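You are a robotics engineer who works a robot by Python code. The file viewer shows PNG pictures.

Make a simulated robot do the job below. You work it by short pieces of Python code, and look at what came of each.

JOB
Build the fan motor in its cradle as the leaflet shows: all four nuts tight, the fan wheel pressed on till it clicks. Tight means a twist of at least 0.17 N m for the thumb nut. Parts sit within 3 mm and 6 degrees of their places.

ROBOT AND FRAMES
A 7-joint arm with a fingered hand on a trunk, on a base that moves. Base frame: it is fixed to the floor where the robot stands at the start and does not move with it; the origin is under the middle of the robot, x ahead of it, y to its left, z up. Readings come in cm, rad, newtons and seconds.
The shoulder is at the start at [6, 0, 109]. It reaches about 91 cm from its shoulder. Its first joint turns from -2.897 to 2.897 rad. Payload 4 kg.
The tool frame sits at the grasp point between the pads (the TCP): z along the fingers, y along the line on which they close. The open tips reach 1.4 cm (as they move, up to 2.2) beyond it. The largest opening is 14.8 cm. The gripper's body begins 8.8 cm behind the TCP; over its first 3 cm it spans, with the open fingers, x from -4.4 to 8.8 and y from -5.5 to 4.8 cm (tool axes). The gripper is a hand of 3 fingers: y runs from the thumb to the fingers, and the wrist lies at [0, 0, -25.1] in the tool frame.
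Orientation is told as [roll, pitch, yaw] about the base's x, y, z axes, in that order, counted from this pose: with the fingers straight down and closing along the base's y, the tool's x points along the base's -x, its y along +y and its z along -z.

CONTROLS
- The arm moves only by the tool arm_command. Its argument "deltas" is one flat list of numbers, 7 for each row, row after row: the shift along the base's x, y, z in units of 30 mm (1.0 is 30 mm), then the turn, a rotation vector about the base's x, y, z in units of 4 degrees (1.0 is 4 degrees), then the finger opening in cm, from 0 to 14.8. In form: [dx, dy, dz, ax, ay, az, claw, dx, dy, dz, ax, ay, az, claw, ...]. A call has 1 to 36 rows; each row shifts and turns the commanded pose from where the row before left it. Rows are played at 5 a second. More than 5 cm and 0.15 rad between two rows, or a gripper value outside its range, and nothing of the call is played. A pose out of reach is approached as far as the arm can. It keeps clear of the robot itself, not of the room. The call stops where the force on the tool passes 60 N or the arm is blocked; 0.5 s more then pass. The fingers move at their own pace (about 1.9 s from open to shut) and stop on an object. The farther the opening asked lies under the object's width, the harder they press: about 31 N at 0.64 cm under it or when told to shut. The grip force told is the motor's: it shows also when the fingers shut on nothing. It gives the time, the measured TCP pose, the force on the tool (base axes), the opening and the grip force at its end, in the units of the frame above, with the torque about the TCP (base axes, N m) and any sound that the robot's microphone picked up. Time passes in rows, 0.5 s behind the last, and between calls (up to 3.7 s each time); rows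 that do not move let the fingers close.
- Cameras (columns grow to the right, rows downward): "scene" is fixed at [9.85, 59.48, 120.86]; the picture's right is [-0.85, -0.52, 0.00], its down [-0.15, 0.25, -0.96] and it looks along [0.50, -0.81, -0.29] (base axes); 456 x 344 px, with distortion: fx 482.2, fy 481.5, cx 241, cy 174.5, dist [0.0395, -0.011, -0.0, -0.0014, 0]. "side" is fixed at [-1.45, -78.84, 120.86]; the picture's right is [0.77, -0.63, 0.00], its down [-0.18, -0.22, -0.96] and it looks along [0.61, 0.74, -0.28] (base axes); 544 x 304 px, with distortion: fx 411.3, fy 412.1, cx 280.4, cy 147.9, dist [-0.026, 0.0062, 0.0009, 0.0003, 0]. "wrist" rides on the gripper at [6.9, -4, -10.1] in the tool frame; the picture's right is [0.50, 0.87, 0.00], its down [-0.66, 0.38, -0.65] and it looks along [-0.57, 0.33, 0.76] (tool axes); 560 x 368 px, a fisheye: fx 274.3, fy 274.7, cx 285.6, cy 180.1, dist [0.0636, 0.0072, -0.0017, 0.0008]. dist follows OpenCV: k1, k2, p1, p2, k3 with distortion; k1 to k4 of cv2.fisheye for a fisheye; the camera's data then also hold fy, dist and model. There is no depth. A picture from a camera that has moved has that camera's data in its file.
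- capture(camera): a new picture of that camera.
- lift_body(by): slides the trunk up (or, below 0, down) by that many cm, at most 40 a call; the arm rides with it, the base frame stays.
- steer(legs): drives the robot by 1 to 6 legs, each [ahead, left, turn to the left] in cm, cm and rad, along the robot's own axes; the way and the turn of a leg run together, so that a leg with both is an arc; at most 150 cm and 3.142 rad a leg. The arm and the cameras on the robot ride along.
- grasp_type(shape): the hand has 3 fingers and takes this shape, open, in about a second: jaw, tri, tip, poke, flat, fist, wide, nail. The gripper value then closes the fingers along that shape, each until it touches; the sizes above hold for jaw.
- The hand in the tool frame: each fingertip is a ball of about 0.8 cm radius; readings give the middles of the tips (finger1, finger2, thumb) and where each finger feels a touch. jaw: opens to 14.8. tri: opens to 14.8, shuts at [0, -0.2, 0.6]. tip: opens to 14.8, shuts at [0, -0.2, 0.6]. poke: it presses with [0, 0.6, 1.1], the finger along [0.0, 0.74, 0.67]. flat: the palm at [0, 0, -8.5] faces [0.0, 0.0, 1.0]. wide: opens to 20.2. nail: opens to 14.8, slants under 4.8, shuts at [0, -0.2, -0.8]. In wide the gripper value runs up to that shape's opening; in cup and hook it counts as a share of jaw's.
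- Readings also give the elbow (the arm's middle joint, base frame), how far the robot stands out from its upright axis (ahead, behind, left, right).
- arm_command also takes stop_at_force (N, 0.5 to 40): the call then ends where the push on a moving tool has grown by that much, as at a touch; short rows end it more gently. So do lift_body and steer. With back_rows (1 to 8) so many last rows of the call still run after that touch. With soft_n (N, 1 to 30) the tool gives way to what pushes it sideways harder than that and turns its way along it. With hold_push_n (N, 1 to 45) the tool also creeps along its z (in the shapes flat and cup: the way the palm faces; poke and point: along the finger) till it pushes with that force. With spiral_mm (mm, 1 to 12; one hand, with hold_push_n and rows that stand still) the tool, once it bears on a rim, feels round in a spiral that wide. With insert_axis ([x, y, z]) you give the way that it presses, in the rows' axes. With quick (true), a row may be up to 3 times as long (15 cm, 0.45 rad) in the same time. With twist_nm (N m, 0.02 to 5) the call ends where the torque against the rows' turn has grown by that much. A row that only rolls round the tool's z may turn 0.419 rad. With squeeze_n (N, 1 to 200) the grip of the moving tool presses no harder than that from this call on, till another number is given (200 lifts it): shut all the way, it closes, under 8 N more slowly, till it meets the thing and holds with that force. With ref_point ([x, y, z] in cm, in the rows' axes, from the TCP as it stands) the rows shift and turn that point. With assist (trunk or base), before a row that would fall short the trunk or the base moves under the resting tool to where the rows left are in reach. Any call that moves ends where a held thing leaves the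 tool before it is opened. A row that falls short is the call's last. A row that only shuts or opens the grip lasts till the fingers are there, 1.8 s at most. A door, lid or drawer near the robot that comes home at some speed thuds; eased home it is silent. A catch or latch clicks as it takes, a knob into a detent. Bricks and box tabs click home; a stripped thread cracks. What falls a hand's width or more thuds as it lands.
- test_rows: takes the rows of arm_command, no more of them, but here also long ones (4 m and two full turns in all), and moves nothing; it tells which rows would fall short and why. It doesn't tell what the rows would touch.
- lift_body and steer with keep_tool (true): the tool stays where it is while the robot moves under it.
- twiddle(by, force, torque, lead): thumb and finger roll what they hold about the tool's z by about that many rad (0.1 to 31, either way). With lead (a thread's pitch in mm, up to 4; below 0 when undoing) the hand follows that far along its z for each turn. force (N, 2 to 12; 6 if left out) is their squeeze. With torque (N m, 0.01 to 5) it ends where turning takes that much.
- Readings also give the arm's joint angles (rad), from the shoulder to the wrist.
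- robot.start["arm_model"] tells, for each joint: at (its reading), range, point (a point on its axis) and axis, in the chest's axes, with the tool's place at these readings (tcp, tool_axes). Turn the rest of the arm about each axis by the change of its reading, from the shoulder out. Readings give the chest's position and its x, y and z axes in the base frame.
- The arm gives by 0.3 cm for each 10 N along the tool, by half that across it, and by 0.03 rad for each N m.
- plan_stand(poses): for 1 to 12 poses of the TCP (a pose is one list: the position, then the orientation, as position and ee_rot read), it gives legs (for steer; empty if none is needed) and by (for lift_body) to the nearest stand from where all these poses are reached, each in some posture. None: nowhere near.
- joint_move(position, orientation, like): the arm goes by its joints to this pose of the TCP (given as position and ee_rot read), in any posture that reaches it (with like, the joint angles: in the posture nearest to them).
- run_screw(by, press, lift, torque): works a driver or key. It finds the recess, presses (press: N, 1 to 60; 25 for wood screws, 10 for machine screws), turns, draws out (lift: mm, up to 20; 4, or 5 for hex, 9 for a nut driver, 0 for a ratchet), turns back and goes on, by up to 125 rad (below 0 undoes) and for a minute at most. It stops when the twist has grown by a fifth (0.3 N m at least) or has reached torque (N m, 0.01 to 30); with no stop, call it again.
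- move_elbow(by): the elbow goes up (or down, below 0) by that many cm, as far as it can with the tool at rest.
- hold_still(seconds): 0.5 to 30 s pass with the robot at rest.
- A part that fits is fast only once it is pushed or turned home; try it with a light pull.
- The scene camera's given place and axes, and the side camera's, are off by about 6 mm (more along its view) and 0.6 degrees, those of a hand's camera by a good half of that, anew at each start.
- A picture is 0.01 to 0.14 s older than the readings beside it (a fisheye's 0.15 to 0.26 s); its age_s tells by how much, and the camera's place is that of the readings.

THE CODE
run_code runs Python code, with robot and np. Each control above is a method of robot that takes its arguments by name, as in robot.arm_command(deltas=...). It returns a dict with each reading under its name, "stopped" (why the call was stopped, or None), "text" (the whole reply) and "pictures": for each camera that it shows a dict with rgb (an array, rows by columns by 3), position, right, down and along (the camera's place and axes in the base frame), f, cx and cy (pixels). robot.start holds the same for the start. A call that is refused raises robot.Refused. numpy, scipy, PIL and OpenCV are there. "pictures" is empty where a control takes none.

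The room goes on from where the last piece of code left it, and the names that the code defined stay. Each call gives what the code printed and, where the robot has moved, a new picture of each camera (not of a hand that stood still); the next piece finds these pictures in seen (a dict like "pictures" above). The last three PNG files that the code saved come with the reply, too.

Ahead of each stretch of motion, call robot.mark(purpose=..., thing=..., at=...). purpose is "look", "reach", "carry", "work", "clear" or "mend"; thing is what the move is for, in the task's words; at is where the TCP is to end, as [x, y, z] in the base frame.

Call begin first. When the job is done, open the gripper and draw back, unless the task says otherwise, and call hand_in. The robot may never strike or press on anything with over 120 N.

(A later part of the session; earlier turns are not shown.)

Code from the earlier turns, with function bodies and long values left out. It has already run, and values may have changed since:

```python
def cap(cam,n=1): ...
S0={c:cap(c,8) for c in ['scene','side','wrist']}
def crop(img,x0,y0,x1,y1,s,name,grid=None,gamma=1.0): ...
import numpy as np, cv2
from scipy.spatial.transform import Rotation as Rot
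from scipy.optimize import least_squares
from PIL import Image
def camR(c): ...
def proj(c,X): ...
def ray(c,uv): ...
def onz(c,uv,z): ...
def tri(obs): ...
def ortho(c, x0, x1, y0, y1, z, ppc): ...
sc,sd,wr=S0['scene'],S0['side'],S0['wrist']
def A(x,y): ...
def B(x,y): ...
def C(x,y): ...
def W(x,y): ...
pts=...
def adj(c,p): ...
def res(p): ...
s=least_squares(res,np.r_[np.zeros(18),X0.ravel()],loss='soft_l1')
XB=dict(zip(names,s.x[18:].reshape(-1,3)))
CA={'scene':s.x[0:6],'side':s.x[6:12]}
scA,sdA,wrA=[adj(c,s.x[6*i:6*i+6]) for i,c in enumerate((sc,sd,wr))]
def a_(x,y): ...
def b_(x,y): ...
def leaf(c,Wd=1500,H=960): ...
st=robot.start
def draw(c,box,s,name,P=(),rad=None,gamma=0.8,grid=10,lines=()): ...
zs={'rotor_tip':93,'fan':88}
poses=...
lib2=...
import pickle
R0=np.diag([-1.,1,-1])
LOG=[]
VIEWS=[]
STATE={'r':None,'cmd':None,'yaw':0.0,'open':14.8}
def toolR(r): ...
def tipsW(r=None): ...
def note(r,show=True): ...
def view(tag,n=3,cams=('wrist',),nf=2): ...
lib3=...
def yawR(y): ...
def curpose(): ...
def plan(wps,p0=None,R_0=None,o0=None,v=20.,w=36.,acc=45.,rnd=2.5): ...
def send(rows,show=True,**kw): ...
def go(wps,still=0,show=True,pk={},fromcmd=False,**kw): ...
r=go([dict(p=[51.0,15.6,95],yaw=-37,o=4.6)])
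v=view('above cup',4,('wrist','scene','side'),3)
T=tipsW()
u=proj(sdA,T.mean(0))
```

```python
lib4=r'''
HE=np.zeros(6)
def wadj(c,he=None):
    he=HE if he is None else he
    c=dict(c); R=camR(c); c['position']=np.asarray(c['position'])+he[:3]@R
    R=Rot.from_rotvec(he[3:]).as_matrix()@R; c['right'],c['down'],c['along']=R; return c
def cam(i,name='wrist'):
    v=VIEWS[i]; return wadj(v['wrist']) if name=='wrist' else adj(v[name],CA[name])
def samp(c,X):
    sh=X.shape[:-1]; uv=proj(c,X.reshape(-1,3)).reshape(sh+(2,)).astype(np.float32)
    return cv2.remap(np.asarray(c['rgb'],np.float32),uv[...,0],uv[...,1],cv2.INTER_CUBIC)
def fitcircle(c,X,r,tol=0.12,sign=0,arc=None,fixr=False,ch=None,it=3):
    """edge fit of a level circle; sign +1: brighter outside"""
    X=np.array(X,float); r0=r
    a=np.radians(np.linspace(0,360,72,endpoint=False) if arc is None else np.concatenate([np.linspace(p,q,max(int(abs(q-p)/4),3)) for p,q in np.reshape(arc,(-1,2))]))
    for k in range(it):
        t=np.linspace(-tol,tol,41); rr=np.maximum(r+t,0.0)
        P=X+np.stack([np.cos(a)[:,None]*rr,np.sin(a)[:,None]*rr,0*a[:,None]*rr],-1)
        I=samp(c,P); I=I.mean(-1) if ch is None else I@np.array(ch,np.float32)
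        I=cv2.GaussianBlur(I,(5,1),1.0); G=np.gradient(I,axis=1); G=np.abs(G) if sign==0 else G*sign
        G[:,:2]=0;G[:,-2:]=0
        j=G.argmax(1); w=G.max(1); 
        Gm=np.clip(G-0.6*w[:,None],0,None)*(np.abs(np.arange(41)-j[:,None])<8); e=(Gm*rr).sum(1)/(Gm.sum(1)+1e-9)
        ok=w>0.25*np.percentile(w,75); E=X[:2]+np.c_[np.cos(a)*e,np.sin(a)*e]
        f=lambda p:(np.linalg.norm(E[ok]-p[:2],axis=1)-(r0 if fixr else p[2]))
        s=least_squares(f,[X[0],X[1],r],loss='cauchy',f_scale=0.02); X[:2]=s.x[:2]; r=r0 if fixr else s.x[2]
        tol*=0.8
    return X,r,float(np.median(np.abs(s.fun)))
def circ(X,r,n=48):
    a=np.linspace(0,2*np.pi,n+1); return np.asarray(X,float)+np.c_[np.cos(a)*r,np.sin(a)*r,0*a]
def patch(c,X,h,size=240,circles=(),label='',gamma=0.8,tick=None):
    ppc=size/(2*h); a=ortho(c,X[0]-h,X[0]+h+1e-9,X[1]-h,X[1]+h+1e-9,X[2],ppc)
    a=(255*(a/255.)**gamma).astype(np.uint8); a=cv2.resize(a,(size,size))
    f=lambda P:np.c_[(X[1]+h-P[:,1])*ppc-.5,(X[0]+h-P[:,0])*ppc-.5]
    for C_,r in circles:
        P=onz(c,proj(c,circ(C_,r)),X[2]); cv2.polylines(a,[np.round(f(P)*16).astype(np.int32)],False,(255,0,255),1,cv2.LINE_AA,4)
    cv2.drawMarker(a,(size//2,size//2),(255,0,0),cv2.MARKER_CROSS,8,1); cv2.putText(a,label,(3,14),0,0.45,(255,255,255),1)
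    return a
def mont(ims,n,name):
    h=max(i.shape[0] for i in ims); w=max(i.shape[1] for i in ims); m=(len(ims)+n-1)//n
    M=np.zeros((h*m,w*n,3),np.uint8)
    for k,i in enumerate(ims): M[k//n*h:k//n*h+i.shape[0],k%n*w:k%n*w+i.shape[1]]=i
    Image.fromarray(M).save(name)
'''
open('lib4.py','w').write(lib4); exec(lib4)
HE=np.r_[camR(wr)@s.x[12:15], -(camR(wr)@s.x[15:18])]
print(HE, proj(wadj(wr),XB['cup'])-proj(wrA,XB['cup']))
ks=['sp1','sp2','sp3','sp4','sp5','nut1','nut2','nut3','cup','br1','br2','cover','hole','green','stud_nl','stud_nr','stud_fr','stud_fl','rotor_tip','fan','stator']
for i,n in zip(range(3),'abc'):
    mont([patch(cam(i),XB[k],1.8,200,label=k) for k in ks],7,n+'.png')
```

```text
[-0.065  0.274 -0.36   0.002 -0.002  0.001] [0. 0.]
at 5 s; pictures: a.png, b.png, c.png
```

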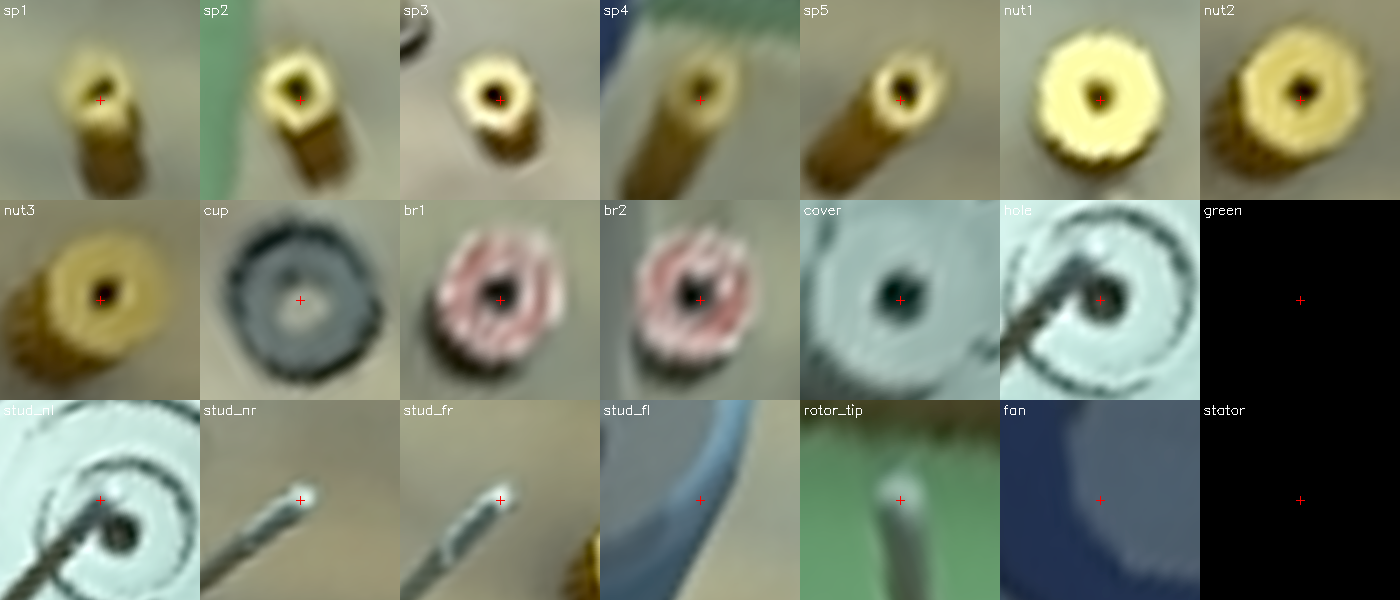

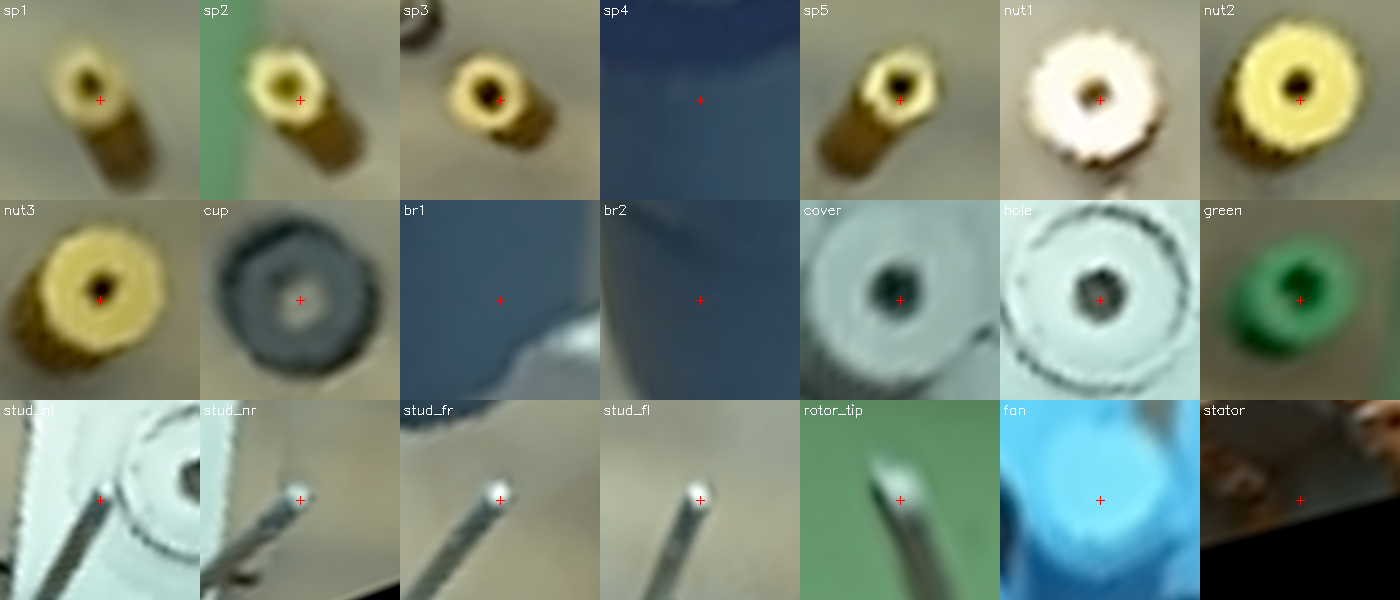

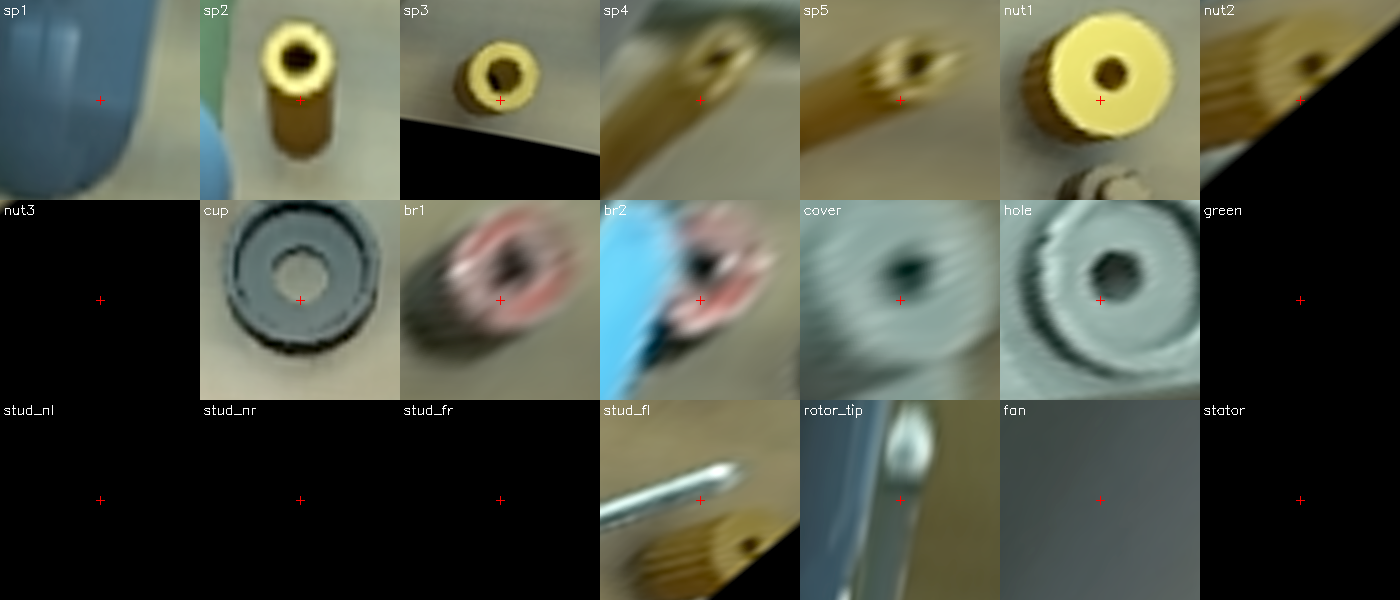

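```python
lib5=r'''
OBS={}   # (view,camname,point)->(uv,sigma)
def blob(c,X,r,sign=-1,search=0.3,ch=None):
    """centre of a dark (sign -1) or bright blob of radius r in the level plane of X"""
    X=np.array(X,float); h=search+r*2.2; ppc=14/r; n=int(2*h*ppc)
    g=(np.arange(n)-(n-1)/2)/ppc; GX,GY=np.meshgrid(g,g,indexing='ij')
    I=samp(c,X+np.stack([GX,GY,0*GX],-1)); I=(I.mean(-1) if ch is None else I@np.array(ch,np.float32))*sign
    D=cv2.GaussianBlur(I,(0,0),r*ppc*0.55)-cv2.GaussianBlur(I,(0,0),r*ppc*1.1); D[np.hypot(GX,GY)>search]=-1e9
    i,j=np.unravel_index(D.argmax(),D.shape); cx,cy=g[i],g[j]
    for k in range(4):
        d=np.hypot(GX-cx,GY-cy); bg=np.median(I[(d>1.3*r)&(d<1.8*r)]); fg=np.median(I[d<0.6*r])
        w=np.clip((I-bg)/(fg-bg+1e-6),0.25,0.75)-0.25; w[d>1.6*r]=0
        cx,cy=(w*GX).sum()/w.sum(),(w*GY).sum()/w.sum()
    return X+[cx,cy,0]
def addobs(i,k,X,sig=0.3,name='wrist'): OBS[(i,name,k)]=(proj(cam(i,name),X),sig)
ZGROUP={}
DV={}
def bundle(verbose=True,psig=0.035,rsig=0.0007,extra=None):
    global HE
    ks=sorted({k for (_,_,k) in OBS}); vs=sorted({i for (i,n,_) in OBS if n=='wrist'})
    grp={}
    for (i,n,k),(uv,sg) in OBS.items(): grp.setdefault((i if n=='wrist' else 0,n),[]).append((ks.index(k),uv,sg,k))
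    grp={g:(np.array([a[0] for a in l]),np.array([a[1] for a in l]),np.array([a[2] for a in l]),[a[3] for a in l]) for g,l in grp.items()}
    X0=np.array([XB[k] for k in ks]); nv=len(vs)
    def f(p,show=False):
        X=p[18+6*nv:].reshape(-1,3); r=[]
        for (i,n),(ix,uv,sg,nm) in grp.items():
            if n=='wrist': j=18+6*vs.index(i); c=adj(wadj(VIEWS[i]['wrist'],p[12:18]),p[j:j+6])
            else: c=adj(VIEWS[0][n],p[0:6] if n=='scene' else p[6:12])
            e=proj(c,X[ix])-uv; r.append((e/sg[:,None]).ravel())
            if show: print(i,n,'rms %.2f'%np.sqrt((e**2).mean()),[(k,np.round(x,1)) for k,x,s_ in zip(nm,e,sg) if np.abs(x).max()>2.5*s_])
        r+=[p[0:3]/.7,p[3:6]/.01,p[6:9]/.7,p[9:12]/.01,p[12:15]/.3,p[15:18]/.006,(p[18:18+6*nv].reshape(-1,6)/([psig]*3+[rsig]*3)).ravel(),((X-X0)/3).ravel()]
        for g in ZGROUP.values():
            z=np.array([X[ks.index(k),2] for k in g if k in ks]); r.append((z-z.mean())/0.015)
        if extra: r.append(np.ravel(extra(dict(zip(ks,X)),p[12:18])))
        return np.concatenate(r)
    s=least_squares(f,np.r_[CA['scene'],CA['side'],HE,np.zeros(6*nv),X0.ravel()],loss='soft_l1',x_scale='jac',max_nfev=60)
    p=s.x; CA['scene'],CA['side'],HE=p[0:6],p[6:12],p[12:18]
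    for j,i in enumerate(vs): DV[i]=p[18+6*j:24+6*j]
    XB.update(zip(ks,p[18+6*nv:].reshape(-1,3)))
    sd_=np.sqrt(np.diag(np.linalg.inv(s.jac.T@s.jac)))
    if verbose: f(p,True); print('HE',np.round(HE,4),'sd',np.round(sd_[12:18],4)); print(CA)
    return dict(zip(ks,sd_[18+6*nv:].reshape(-1,3)))
'''
open('lib5.py','w').write(lib5); exec(lib5)
for k,vv in pts.items():
    if k in('cup','stator','fan','hole'): continue
    for n,u in zip(('scene','side','wrist'),vv):
        if u is not None and (n!='wrist' or k.startswith(('corner','studb'))): OBS[(0,n,k)]=(np.array(u),0.5)
OBS[(0,'scene','hole')]=(np.array(pts['hole'][0]),.5);OBS[(0,'side','hole')]=(np.array(pts['hole'][1]),.5)
def pp(k,px,py,h=1.8,size=200): return XB[k]+np.array([h-(py%size+.5)*2*h/size,h-(px%size+.5)*2*h/size,0])
init={0:dict(sp1=(100,90),sp2=(297,90),sp3=(494,95),sp4=(703,90),sp5=(905,92),nut1=(1099,96),nut2=(1304,91),nut3=(105,294),br1=(501,294),br2=(695,294),cover=(900,297),stud_nr=(302,496),stud_fr=(503,495),cuph=(301,305)),
1:dict(sp1=(90,84),sp2=(287,85),sp3=(489,93),sp5=(901,85),nut1=(1094,94),nut2=(1298,86),nut3=(101,288),cover=(895,291),hole=(1100,294),green=(1301,283),stud_nr=(297,494),stud_fr=(499,493),stud_fl=(699,495),cuph=(298,301)),
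2:dict(sp2=(297,57),sp3=(504,76),sp4=(717,57),sp5=(918,62),nut1=(1110,73),nut2=(1315,65),br1=(512,267),cover=(908,274),hole=(1115,276),cuph=(300,274))}
XB['cuph']=XB['cup'].copy()
RH=dict(sp=.3,nut=.25,br=.35,cover=.42,hole=.45,green=.4,stud=.2,cuph=.5)
rh=lambda k:[v for a,v in RH.items() if k.startswith(a)][0]
ims=[]
for i,dd in init.items():
    for k,(px,py) in dd.items():
        X=blob(cam(i),pp(k,px,py),rh(k),1 if k.startswith(('stud','cuph')) else -1,0.1); addobs(i,k,X,0.3)
        ims.append(patch(cam(i),X,1,120,[(X,rh(k))],k+' %d'%i))
mont(ims,10,'a.png')
ZGROUP={'sp':['sp%d'%i for i in range(1,9)],'nut':['nut%d'%i for i in range(1,5)],'corner':[k for k in XB if k.startswith('corner')],'stud':[k for k in XB if k.startswith('stud_')],'studb':[k for k in XB if k.startswith('studb_')],'br':['br1','br2']}
SD=bundle()
for k in SD: print(k,XB[k],SD[k])
```

```text
0 scene rms 0.22 []
0 side rms 0.19 []
0 wrist rms 0.21 []
1 wrist rms 0.10 []
2 wrist rms 0.07 []
HE [-0.379 -0.056 -0.357  0.008 -0.     0.003] sd [0.14  0.215 0.28  0.002 0.003 0.003]
{'scene': array([ 0.011, -0.244, -1.278,  0.006, -0.003, -0.01 ]), 'side': array([ 0.032,  0.131, -0.577, -0.002,  0.   , -0.   ])}
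br1 [ 67.117 -20.421  84.154] [0.147 0.148 0.322]
br2 [ 68.163 -16.641  84.156] [0.159 0.145 0.322]
corner_fl [78.405 16.043 83.316] [0.216 0.175 0.319]
corner_fr [ 71.082 -49.55   83.316] [0.254 0.21  0.319]
corner_nl [42.903 20.001 83.316] [0.163 0.163 0.319]
corner_nr [ 35.595 -45.317  83.317] [0.212 0.213 0.319]
cover [ 67.433 -34.19   85.036] [0.172 0.165 0.322]
cuph [52.288 16.582 83.661] [0.149 0.134 0.357]
green [ 62.173 -46.254  83.955] [0.205 0.187 0.324]
hole [ 48.649 -13.664  84.246] [0.126 0.139 0.316]
nut1 [47.632  3.596 84.734] [0.122 0.128 0.314]
nut2 [ 54.525 -24.552  84.736] [0.141 0.141 0.314]
nut3 [ 55.96  -30.255  84.732] [0.155 0.149 0.314]
nut4 [ 44.013 -39.204  84.732] [0.196 0.196 0.314]
rotor_tip [71.448 10.34  93.853] [0.187 0.18  0.329]
sp1 [63.868 12.67  85.198] [0.135 0.142 0.315]
sp2 [57.8   16.843 85.198] [0.132 0.134 0.315]
sp3 [44.823 12.009 85.199] [0.136 0.134 0.315]
sp4 [ 71.681 -17.781  85.199] [0.147 0.14  0.316]
sp5 [ 60.48  -25.474  85.199] [0.147 0.144 0.315]
sp6 [ 42.922 -23.306  85.198] [0.162 0.186 0.315]
sp7 [ 39.651 -30.223  85.199] [0.177 0.197 0.315]
sp8 [ 38.166 -36.271  85.198] [0.191 0.203 0.315]
stud_fl [ 52.079 -10.951  91.408] [0.125 0.127 0.315]
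stud_fr [ 51.375 -17.082  91.408] [0.129 0.133 0.315]
stud_nl [ 45.957 -10.226  91.41 ] [0.145 0.178 0.315]
stud_nr [ 45.232 -16.35   91.408] [0.128 0.137 0.315]
studb_fl [ 52.01  -10.953  84.658] [0.148 0.174 0.317]
studb_fr [ 51.321 -17.11   84.66 ] [0.142 0.15  0.317]
studb_nl [ 45.862 -10.234  84.659] [0.135 0.149 0.317]
studb_nr [ 45.137 -16.38   84.66 ] [0.14  0.153 0.317]
at 5 s; pictures: a.png
```

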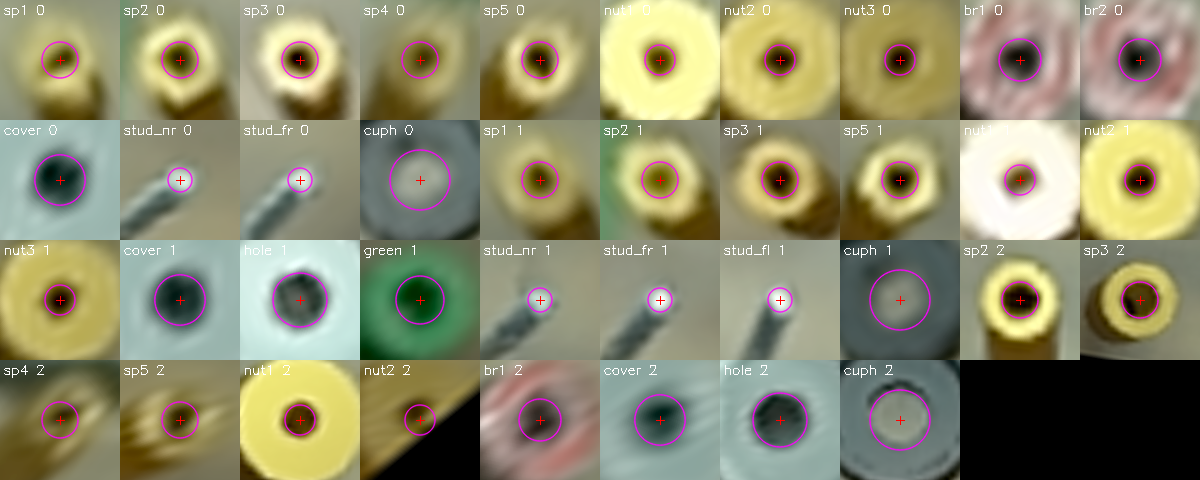

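```python
ZB=XB['corner_nl'][2]
def gridmap(c,x0,x1,y0,y1,z,ppc,name,step=2):
    a=ortho(c,x0,x1,y0,y1,z,ppc); a=(255*(a/255.)**0.8).astype(np.uint8)
    for x in np.arange(np.ceil(x0/step)*step,x1,step):
        Y=int((x1-x)*ppc); cv2.line(a,(0,Y),(12,Y),(255,255,0),1); cv2.putText(a,'%g'%x,(14,Y+4),0,0.4,(255,255,0),1)
        for y in np.arange(np.ceil(y0/step)*step,y1,step): cv2.circle(a,(int((y1-y)*ppc),Y),1,(255,0,0),-1)
    for y in np.arange(np.ceil(y0/step)*step,y1,step):
        X=int((y1-y)*ppc); cv2.putText(a,'%g'%y,(X-8,12),0,0.4,(255,255,0),1)
    if name: Image.fromarray(a).save(name)
    return a
gridmap(cam(1),34,80,-52,22,ZB+0.2,20,'a.png',4)
gridmap(cam(2),42,66,-2,22,ZB+0.3,40,'b.png',2)
c=cam(2); 
Xr,rr,e=fitcircle(c,XB['cuph']+[0,0,0.45],1.36,0.15,1,arc=(-100,100)); print(Xr,rr,e)
Xb,rb,e=fitcircle(c,[*XB['cuph'][:2],ZB],1.36,0.2,1,arc=(130,230)); print(Xb,rb,e)
ims=[patch(c,Xr,2,400,[(Xr,rr),(Xb,rb)])]
for z0,z1,r_ in [(ZB,ZB+.7,1.37)]:
    u=proj(scA:=cam(0,'scene'),XB['cuph']); ims.append(draw(scA,(u[0]-20,u[1]-20,u[0]+20,u[1]+20),10,None,lines=[circ([*XB['cuph'][:2],z],r_) for z in(z0,z1)]))
    u=proj(sdA:=cam(0,'side'),XB['cuph']); ims.append(draw(sdA,(u[0]-10,u[1]-10,u[0]+10,u[1]+10),20,None,lines=[circ([*XB['cuph'][:2],z],r_) for z in(z0,z1)]))
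mont(ims,3,'c.png')
```

```text
[52.353 16.584 84.111] 1.2064420401417446 0.007683283780254291
[52.542 16.593 83.316] 1.444001250432689 0.007153896992373232
at 5 s; pictures: a.png, b.png, c.png
```

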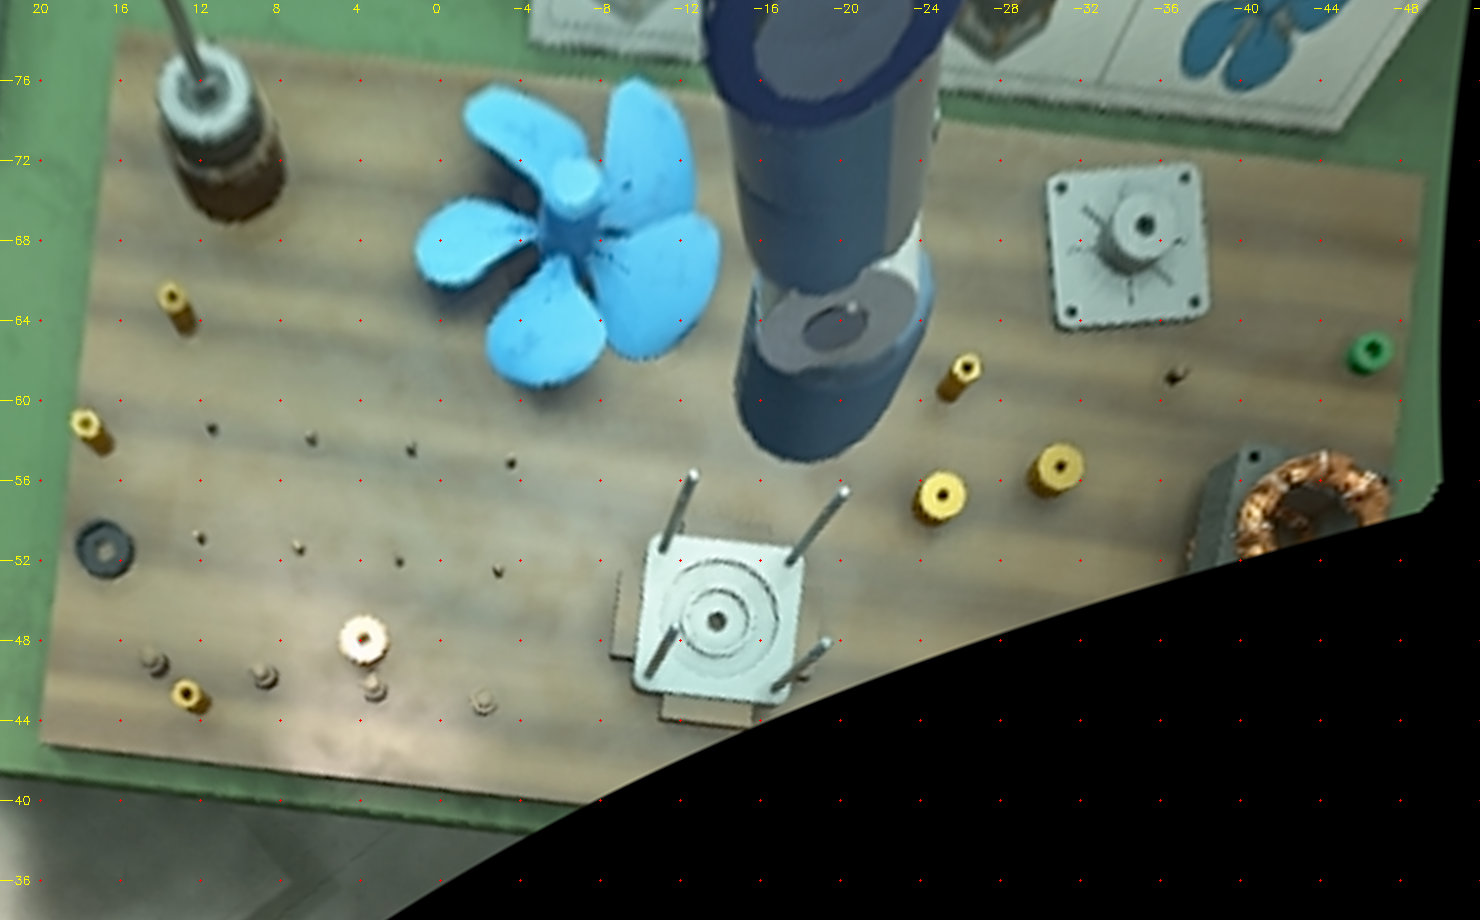

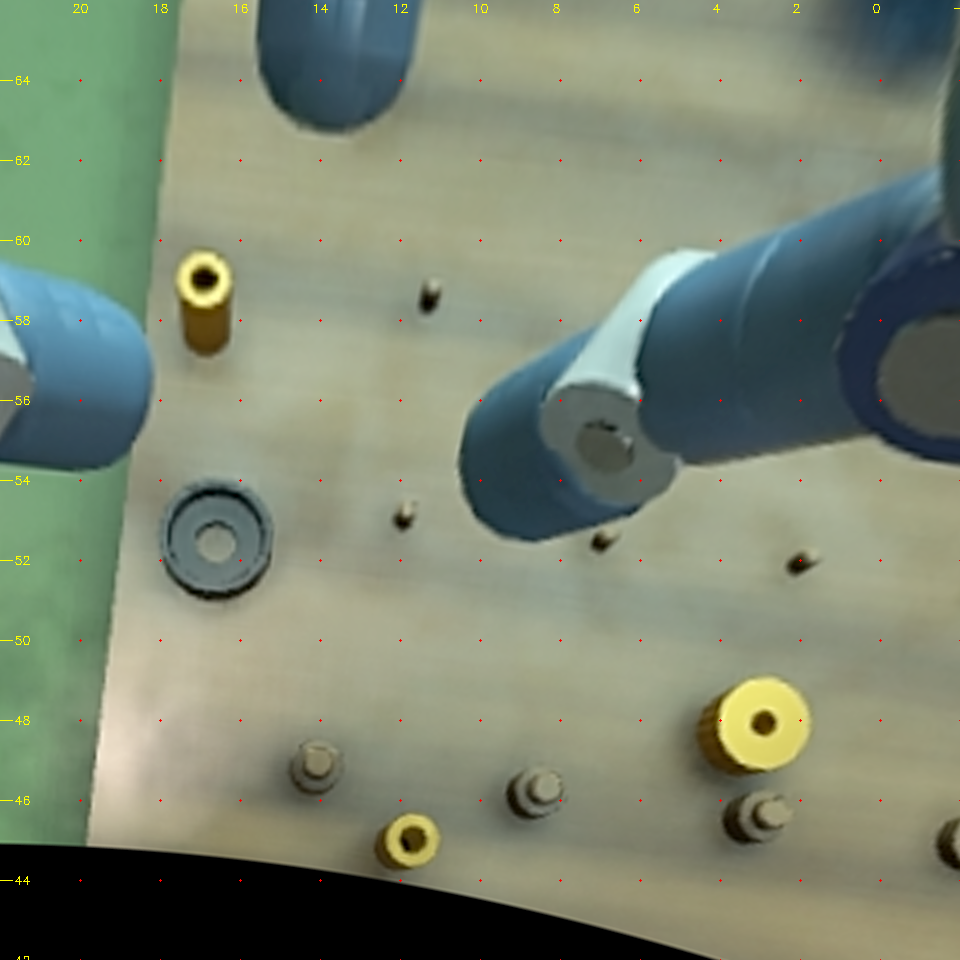

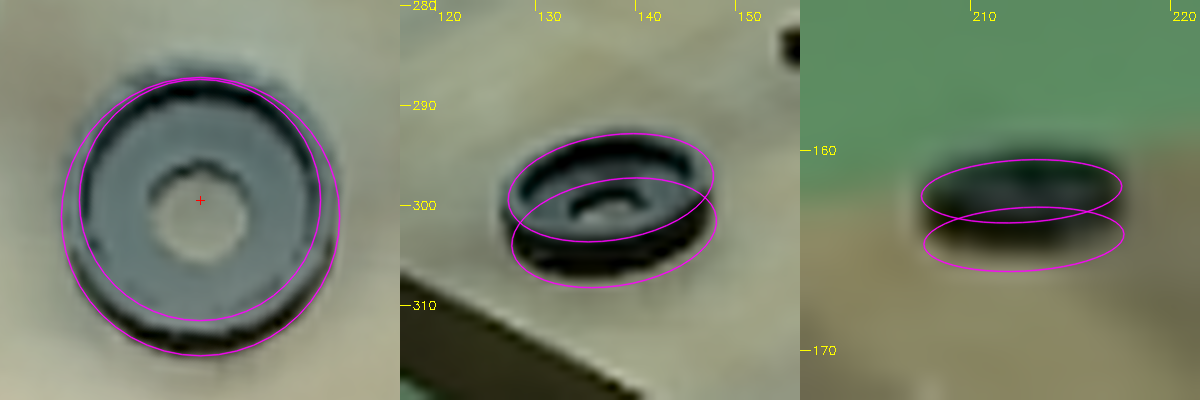

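```python
def tcp_for(C,yaw,off=(0,-0.40)):
    o=yawR(yaw).as_matrix()@R0@np.array([off[0],off[1],0]); return np.array([C[0]-o[0],C[1]-o[1]])
def down(d,step=0.15,f=3,o=None,show=True,**kw):
    n=int(np.ceil(abs(d)/step)); o=STATE['open'] if o is None else o
    return send([[0,0,-d/n/3,0,0,0,o]]*n,show,stop_at_force=f,**kw)
xy=tcp_for([52.33,16.58],-7)
r=go([dict(p=[*xy,88.5],yaw=-7,o=4.8),dict(p=[*xy,85.7],v=8)])
v=view('round cup')
r=down(1.6,0.12,2.5)
print(tipsW())
v=view('cup touch')
draw(cam(-1),(140,40,430,260),4,'a.png',tipsW(),0.8,grid=20);
```

```text
t: 7.0 | position: [52.45, 16.98, 85.9] | ee_rot: [0.001, 0.001, -0.123] | force: [0.7, 0.1, 0.3] | ft_torque: [-0.01, -0.03, -0.03] | opening: 4.69 | gripper_force: 0.0 | shape: tip | fingertips: [[2.8, 1.59, 0.65], [-2.69, 1.56, 0.61], [-0.07, -3.1, 0.59]] | joints allow a turn about the tool's z of: [4.712, -2.967]
rows 9 err [0.07 0.   0.2 ] rot err deg [ 0.06  0.05 -0.05]
view 3 round cup
t: 9.0 | position: [52.26, 16.96, 85.31] | ee_rot: [0.002, -0.001, -0.123] | force: [0.0, 0.5, 1.1] | ft_torque: [-0.02, 0.01, 0.01] | opening: 4.73 | gripper_force: 0.1 | shape: tip | fingertips: [[2.7, 1.64, 0.52], [-2.69, 1.56, 0.61], [-0.07, -3.1, 0.59]] | touch: [[2.8, 1.37, 1.45], -, -] | joints allow a turn about the tool's z of: [4.712, -2.967] | stopped in row 7: the force on the tool changed by as much as was asked; the commanded pose now lies on the row's line, as far along as the tool got
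[[49.782 18.92  84.791]
 [55.122 18.179 84.706]
 [51.95  13.876 84.714]]
view 4 cup touch
at 9 s; pictures: scene, wrist, side, a.png
```

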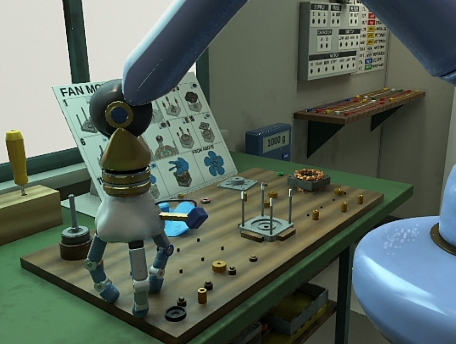

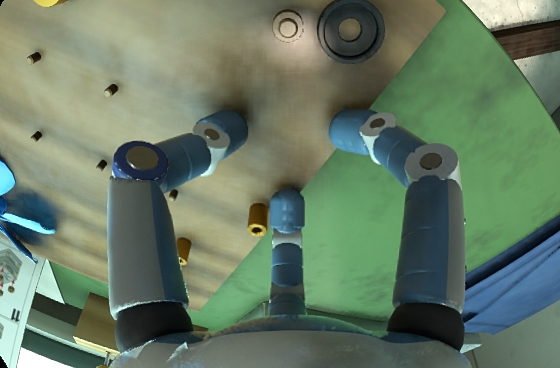

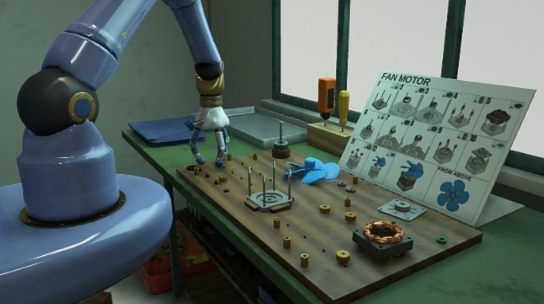

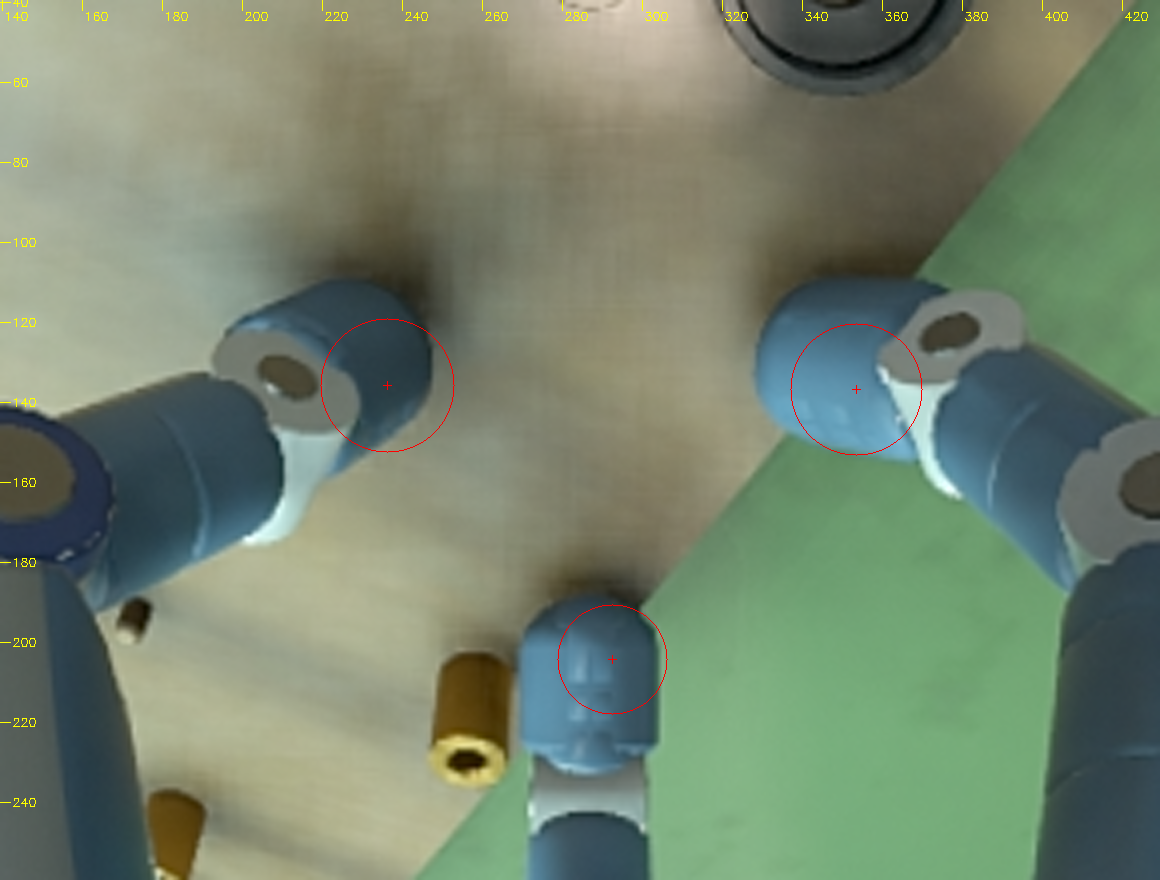

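```python
draw(cam(3),(100,0,470,280),3.5,'a.png',tipsW(VIEWS[3]['r']),0.8,grid=20);
draw(cam(2),(100,0,470,280),3.5,'b.png',tipsW(VIEWS[2]['r']),0.8,grid=20);
v=view('cup moved',2,('wrist','scene','side'),3)
draw(cam(-1,'scene'),(70,200,220,344),8,'c.png',tipsW(),0.8);
print(LOG[-3]['text']);print(LOG[-2]['text']);print(LOG[-1]['text'])
print(onz(cam(4),(350,29),ZB+.3))
```

```text
view 5 cup moved
t: 4.9
position: [50.91, 15.59, 94.89]
ee_rot: [-0.003, -0.004, -0.646]
force: [0.5, -0.4, 0.2]
ft_torque: [-0.04, -0.01, 0.0]
opening: 4.64
gripper_force: 0.0
shape: tip
fingertips: [[2.14, 1.17, 0.36], [-2.11, 1.18, 0.51], [-0.06, -3.11, 0.5]]
joint angles: [-0.49, 0.48, 0.084, 1.758, -0.054, 0.909, -0.33]
elbow: [27.69, 0.28, 137.26]
joints allow a turn about the tool's z of: [4.189, -3.491]
trunk travel left (down, up): [-52.5, 6.5]
robot x, y, heading: [5.12, -8.81, -0.002]
stands out: [52.2, 33.7, 31.6, 31.6]
chest position: [5.39, -8.83, 109.03]
chest axes: [[1.0, 0.0, 0.0], [0.0, 1.0, -0.0001], [0.0, 0.0001, 1.0]]
t: 7.0
position: [52.45, 16.98, 85.9]
ee_rot: [0.001, 0.001, -0.123]
force: [0.7, 0.1, 0.3]
ft_torque: [-0.01, -0.03, -0.03]
opening: 4.69
gripper_force: 0.0
shape: tip
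fingertips: [[2.8, 1.59, 0.65], [-2.69, 1.56, 0.61], [-0.07, -3.1, 0.59]]
joint angles: [-0.424, 0.696, 0.183, 1.728, -0.175, 0.731, -0.754]
elbow: [33.29, 2.02, 132.44]
joints allow a turn about the tool's z of: [4.712, -2.967]
trunk travel left (down, up): [-52.5, 6.5]
robot x, y, heading: [5.12, -8.81, -0.002]
stands out: [53.8, 33.7, 31.6, 31.6]
chest position: [5.4, -8.83, 109.03]
chest axes: [[1.0, 0.0, 0.0], [0.0, 1.0, -0.0002], [0.0, 0.0002, 1.0]]
t: 9.0
position: [52.26, 16.96, 85.31]
ee_rot: [0.002, -0.001, -0.123]
force: [0.0, 0.5, 1.1]
ft_torque: [-0.02, 0.01, 0.01]
opening: 4.73
gripper_force: 0.1
shape: tip
fingertips: [[2.7, 1.64, 0.52], [-2.69, 1.56, 0.61], [-0.07, -3.1, 0.59]]
touch: [[2.8, 1.37, 1.45], -, -]
joint angles: [-0.426, 0.705, 0.182, 1.731, -0.176, 0.719, -0.75]
elbow: [33.12, 1.53, 132.36]
joints allow a turn about the tool's z of: [4.712, -2.967]
trunk travel left (down, up): [-52.5, 6.5]
robot x, y, heading: [5.12, -8.81, -0.002]
stands out: [53.7, 33.7, 31.6, 31.6]
chest position: [5.4, -8.83, 109.03]
chest axes: [[1.0, 0.0, -0.0001], [0.0, 1.0, -0.0001], [0.0001, 0.0001, 1.0]]
stopped in row 7: the force on the tool changed by as much as was asked; the commanded pose now lies on the row's line, as far along as the tool got
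[45.68  16.627 83.616]
at 9 s; pictures: a.png, b.png, c.png
```

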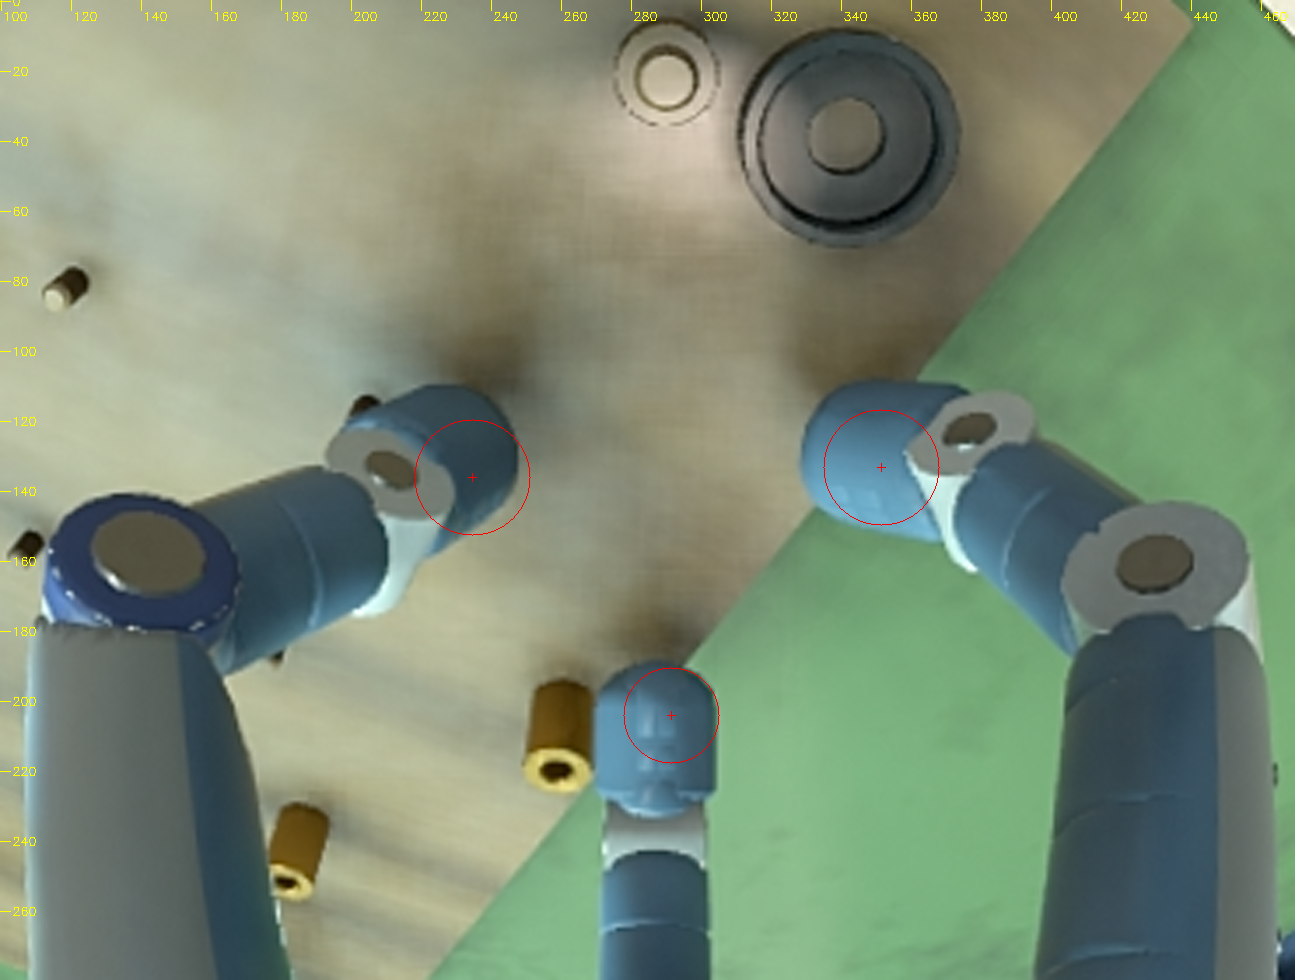

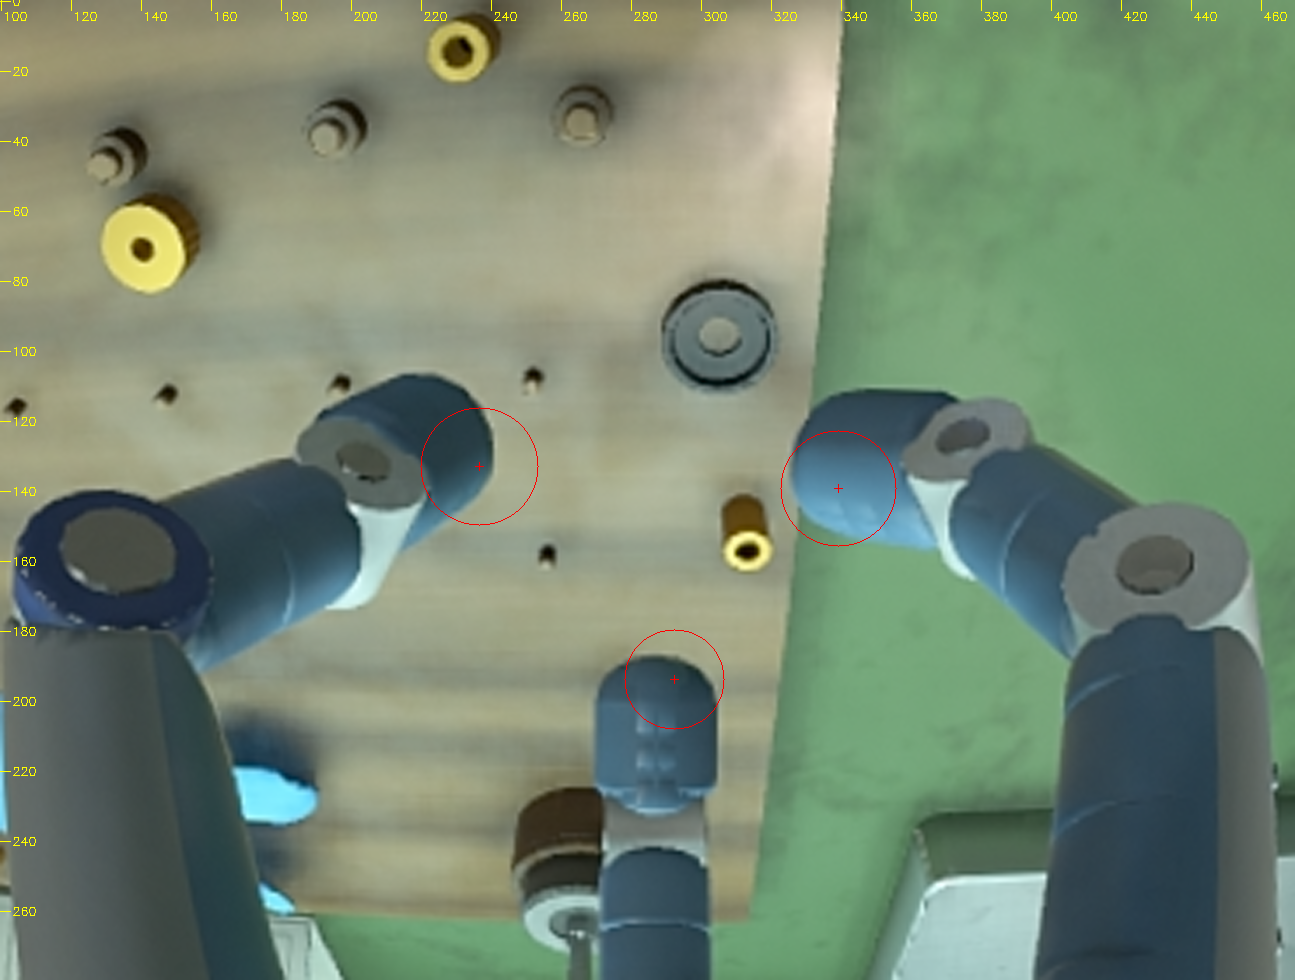

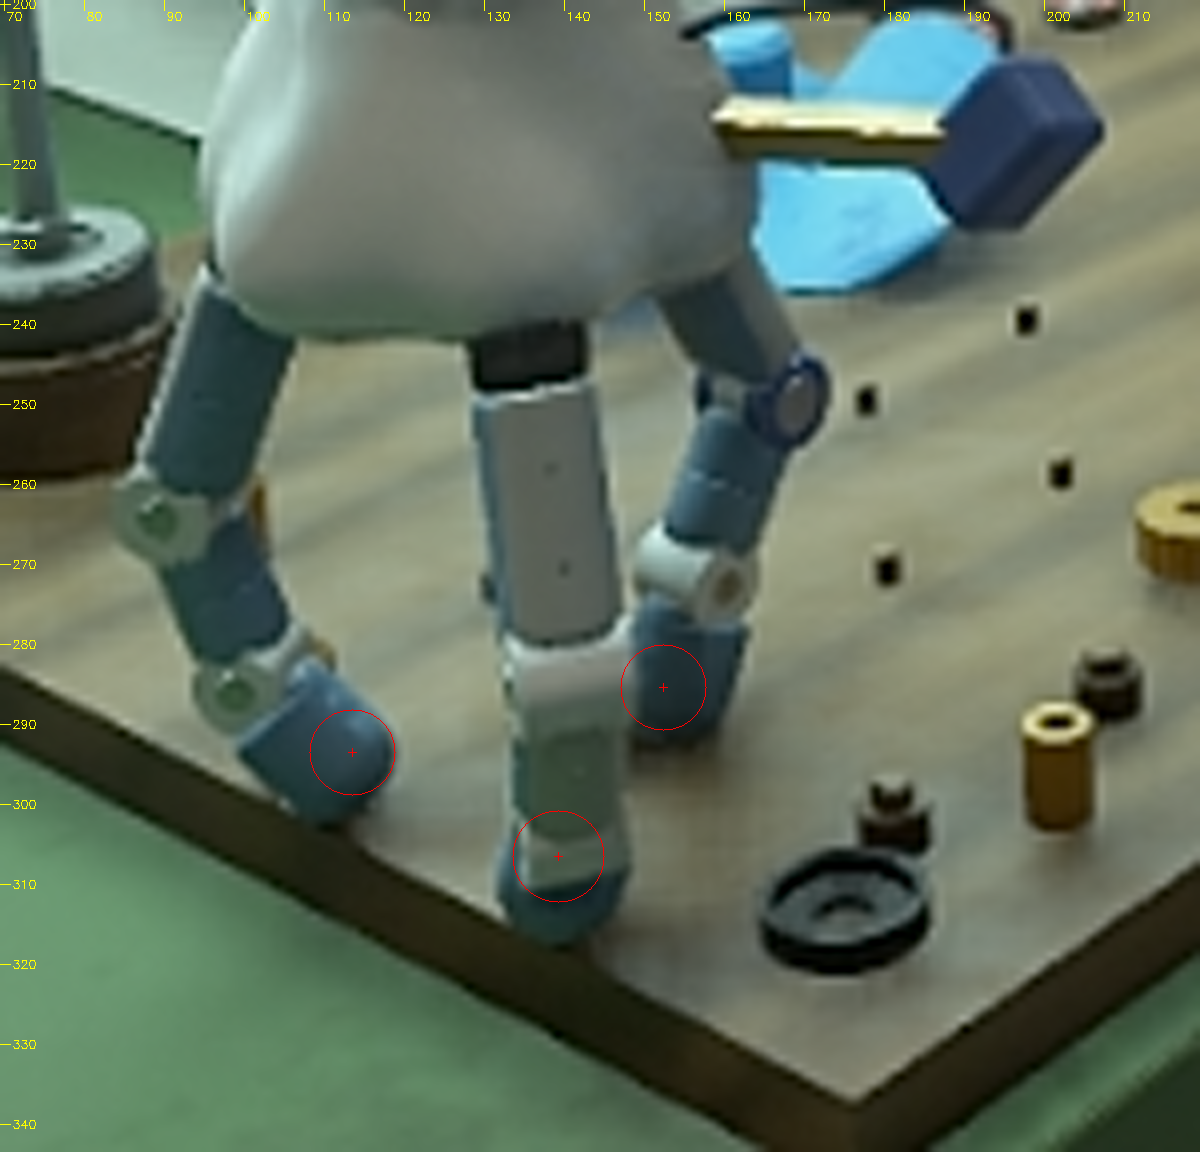

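```python
rr=VIEWS[2]['r']
rows,_,_=plan([dict(p=[*xy,88.5],yaw=-7,o=4.8),dict(p=[*xy,85.7],v=8)],p0=np.array(rr['position']),R_0=Rot.from_euler('xyz',rr['ee_rot']),o0=4.6)
print(np.c_[np.array(rr['position'])+np.cumsum(rows[:,:3],0)*3,np.cumsum(rows[:,3:6],0)*4,rows[:,6]])
for i in range(6):
    c=VIEWS[i]['wrist']; r_=VIEWS[i]['r']; R=toolR(r_)
    print(i,R.T@(c['position']-r_['position']),(camR(c)@R).ravel(),c['age_s'])
ims=[]
for i in (3,4):
    for k in ['sp1','sp2','cuph']:
        X=XB[k] if k!='cuph' else np.array([45.7,16.6,ZB+.3])
        ims.append(patch(cam(i),X,1.8,300,label=k))
mont(ims,3,'a.png')
a=np.hstack([draw(cam(i),(170,90,410,250),3,None,grid=20) for i in (2,3)]);b=np.hstack([draw(cam(i),(170,90,410,250),3,None,grid=20) for i in (4,5)])
Image.fromarray(np.vstack([a,b])).save('b.png')
```

```text
[[50.983 15.659 94.572  0.012  0.007  1.493  4.61 ]
 [51.192 15.857 93.662  0.048  0.029  5.77   4.638]
 [51.51  16.157 92.279  0.101  0.061 12.263  4.682]
 [51.837 16.465 90.858  0.157  0.095 18.938  4.726]
 [52.121 16.734 89.62   0.205  0.124 24.753  4.765]
 [52.315 16.916 88.671  0.237  0.143 28.702  4.791]
 [52.375 16.974 87.545  0.247  0.149 29.943  4.8  ]
 [52.379 16.977 86.22   0.248  0.15  30.013  4.8  ]
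 [52.379 16.977 85.7    0.248  0.15  30.013  4.8  ]]
0 [  6.89  -3.96 -10.11] [ 0.5    0.866  0.001 -0.655  0.379 -0.653 -0.566  0.326  0.757] 0.184
1 [  7.09  -4.07 -10.1 ] [ 0.502  0.865  0.001 -0.654  0.38  -0.655 -0.567  0.328  0.756] 0.195
2 [  6.801  -4.012 -10.185] [ 0.503  0.864 -0.001 -0.654  0.38  -0.654 -0.565  0.33   0.757] 0.192
3 [  6.994  -3.977 -10.047] [ 0.499  0.866 -0.001 -0.654  0.377 -0.656 -0.568  0.328  0.755] 0.182
4 [  6.893  -4.048 -10.035] [ 0.501  0.865 -0.001 -0.656  0.379 -0.653 -0.565  0.328  0.757] 0.178
5 [  6.893  -4.048 -10.035] [ 0.501  0.865 -0.001 -0.656  0.379 -0.653 -0.565  0.328  0.757] 0.178
at 9 s; pictures: a.png, b.png
```

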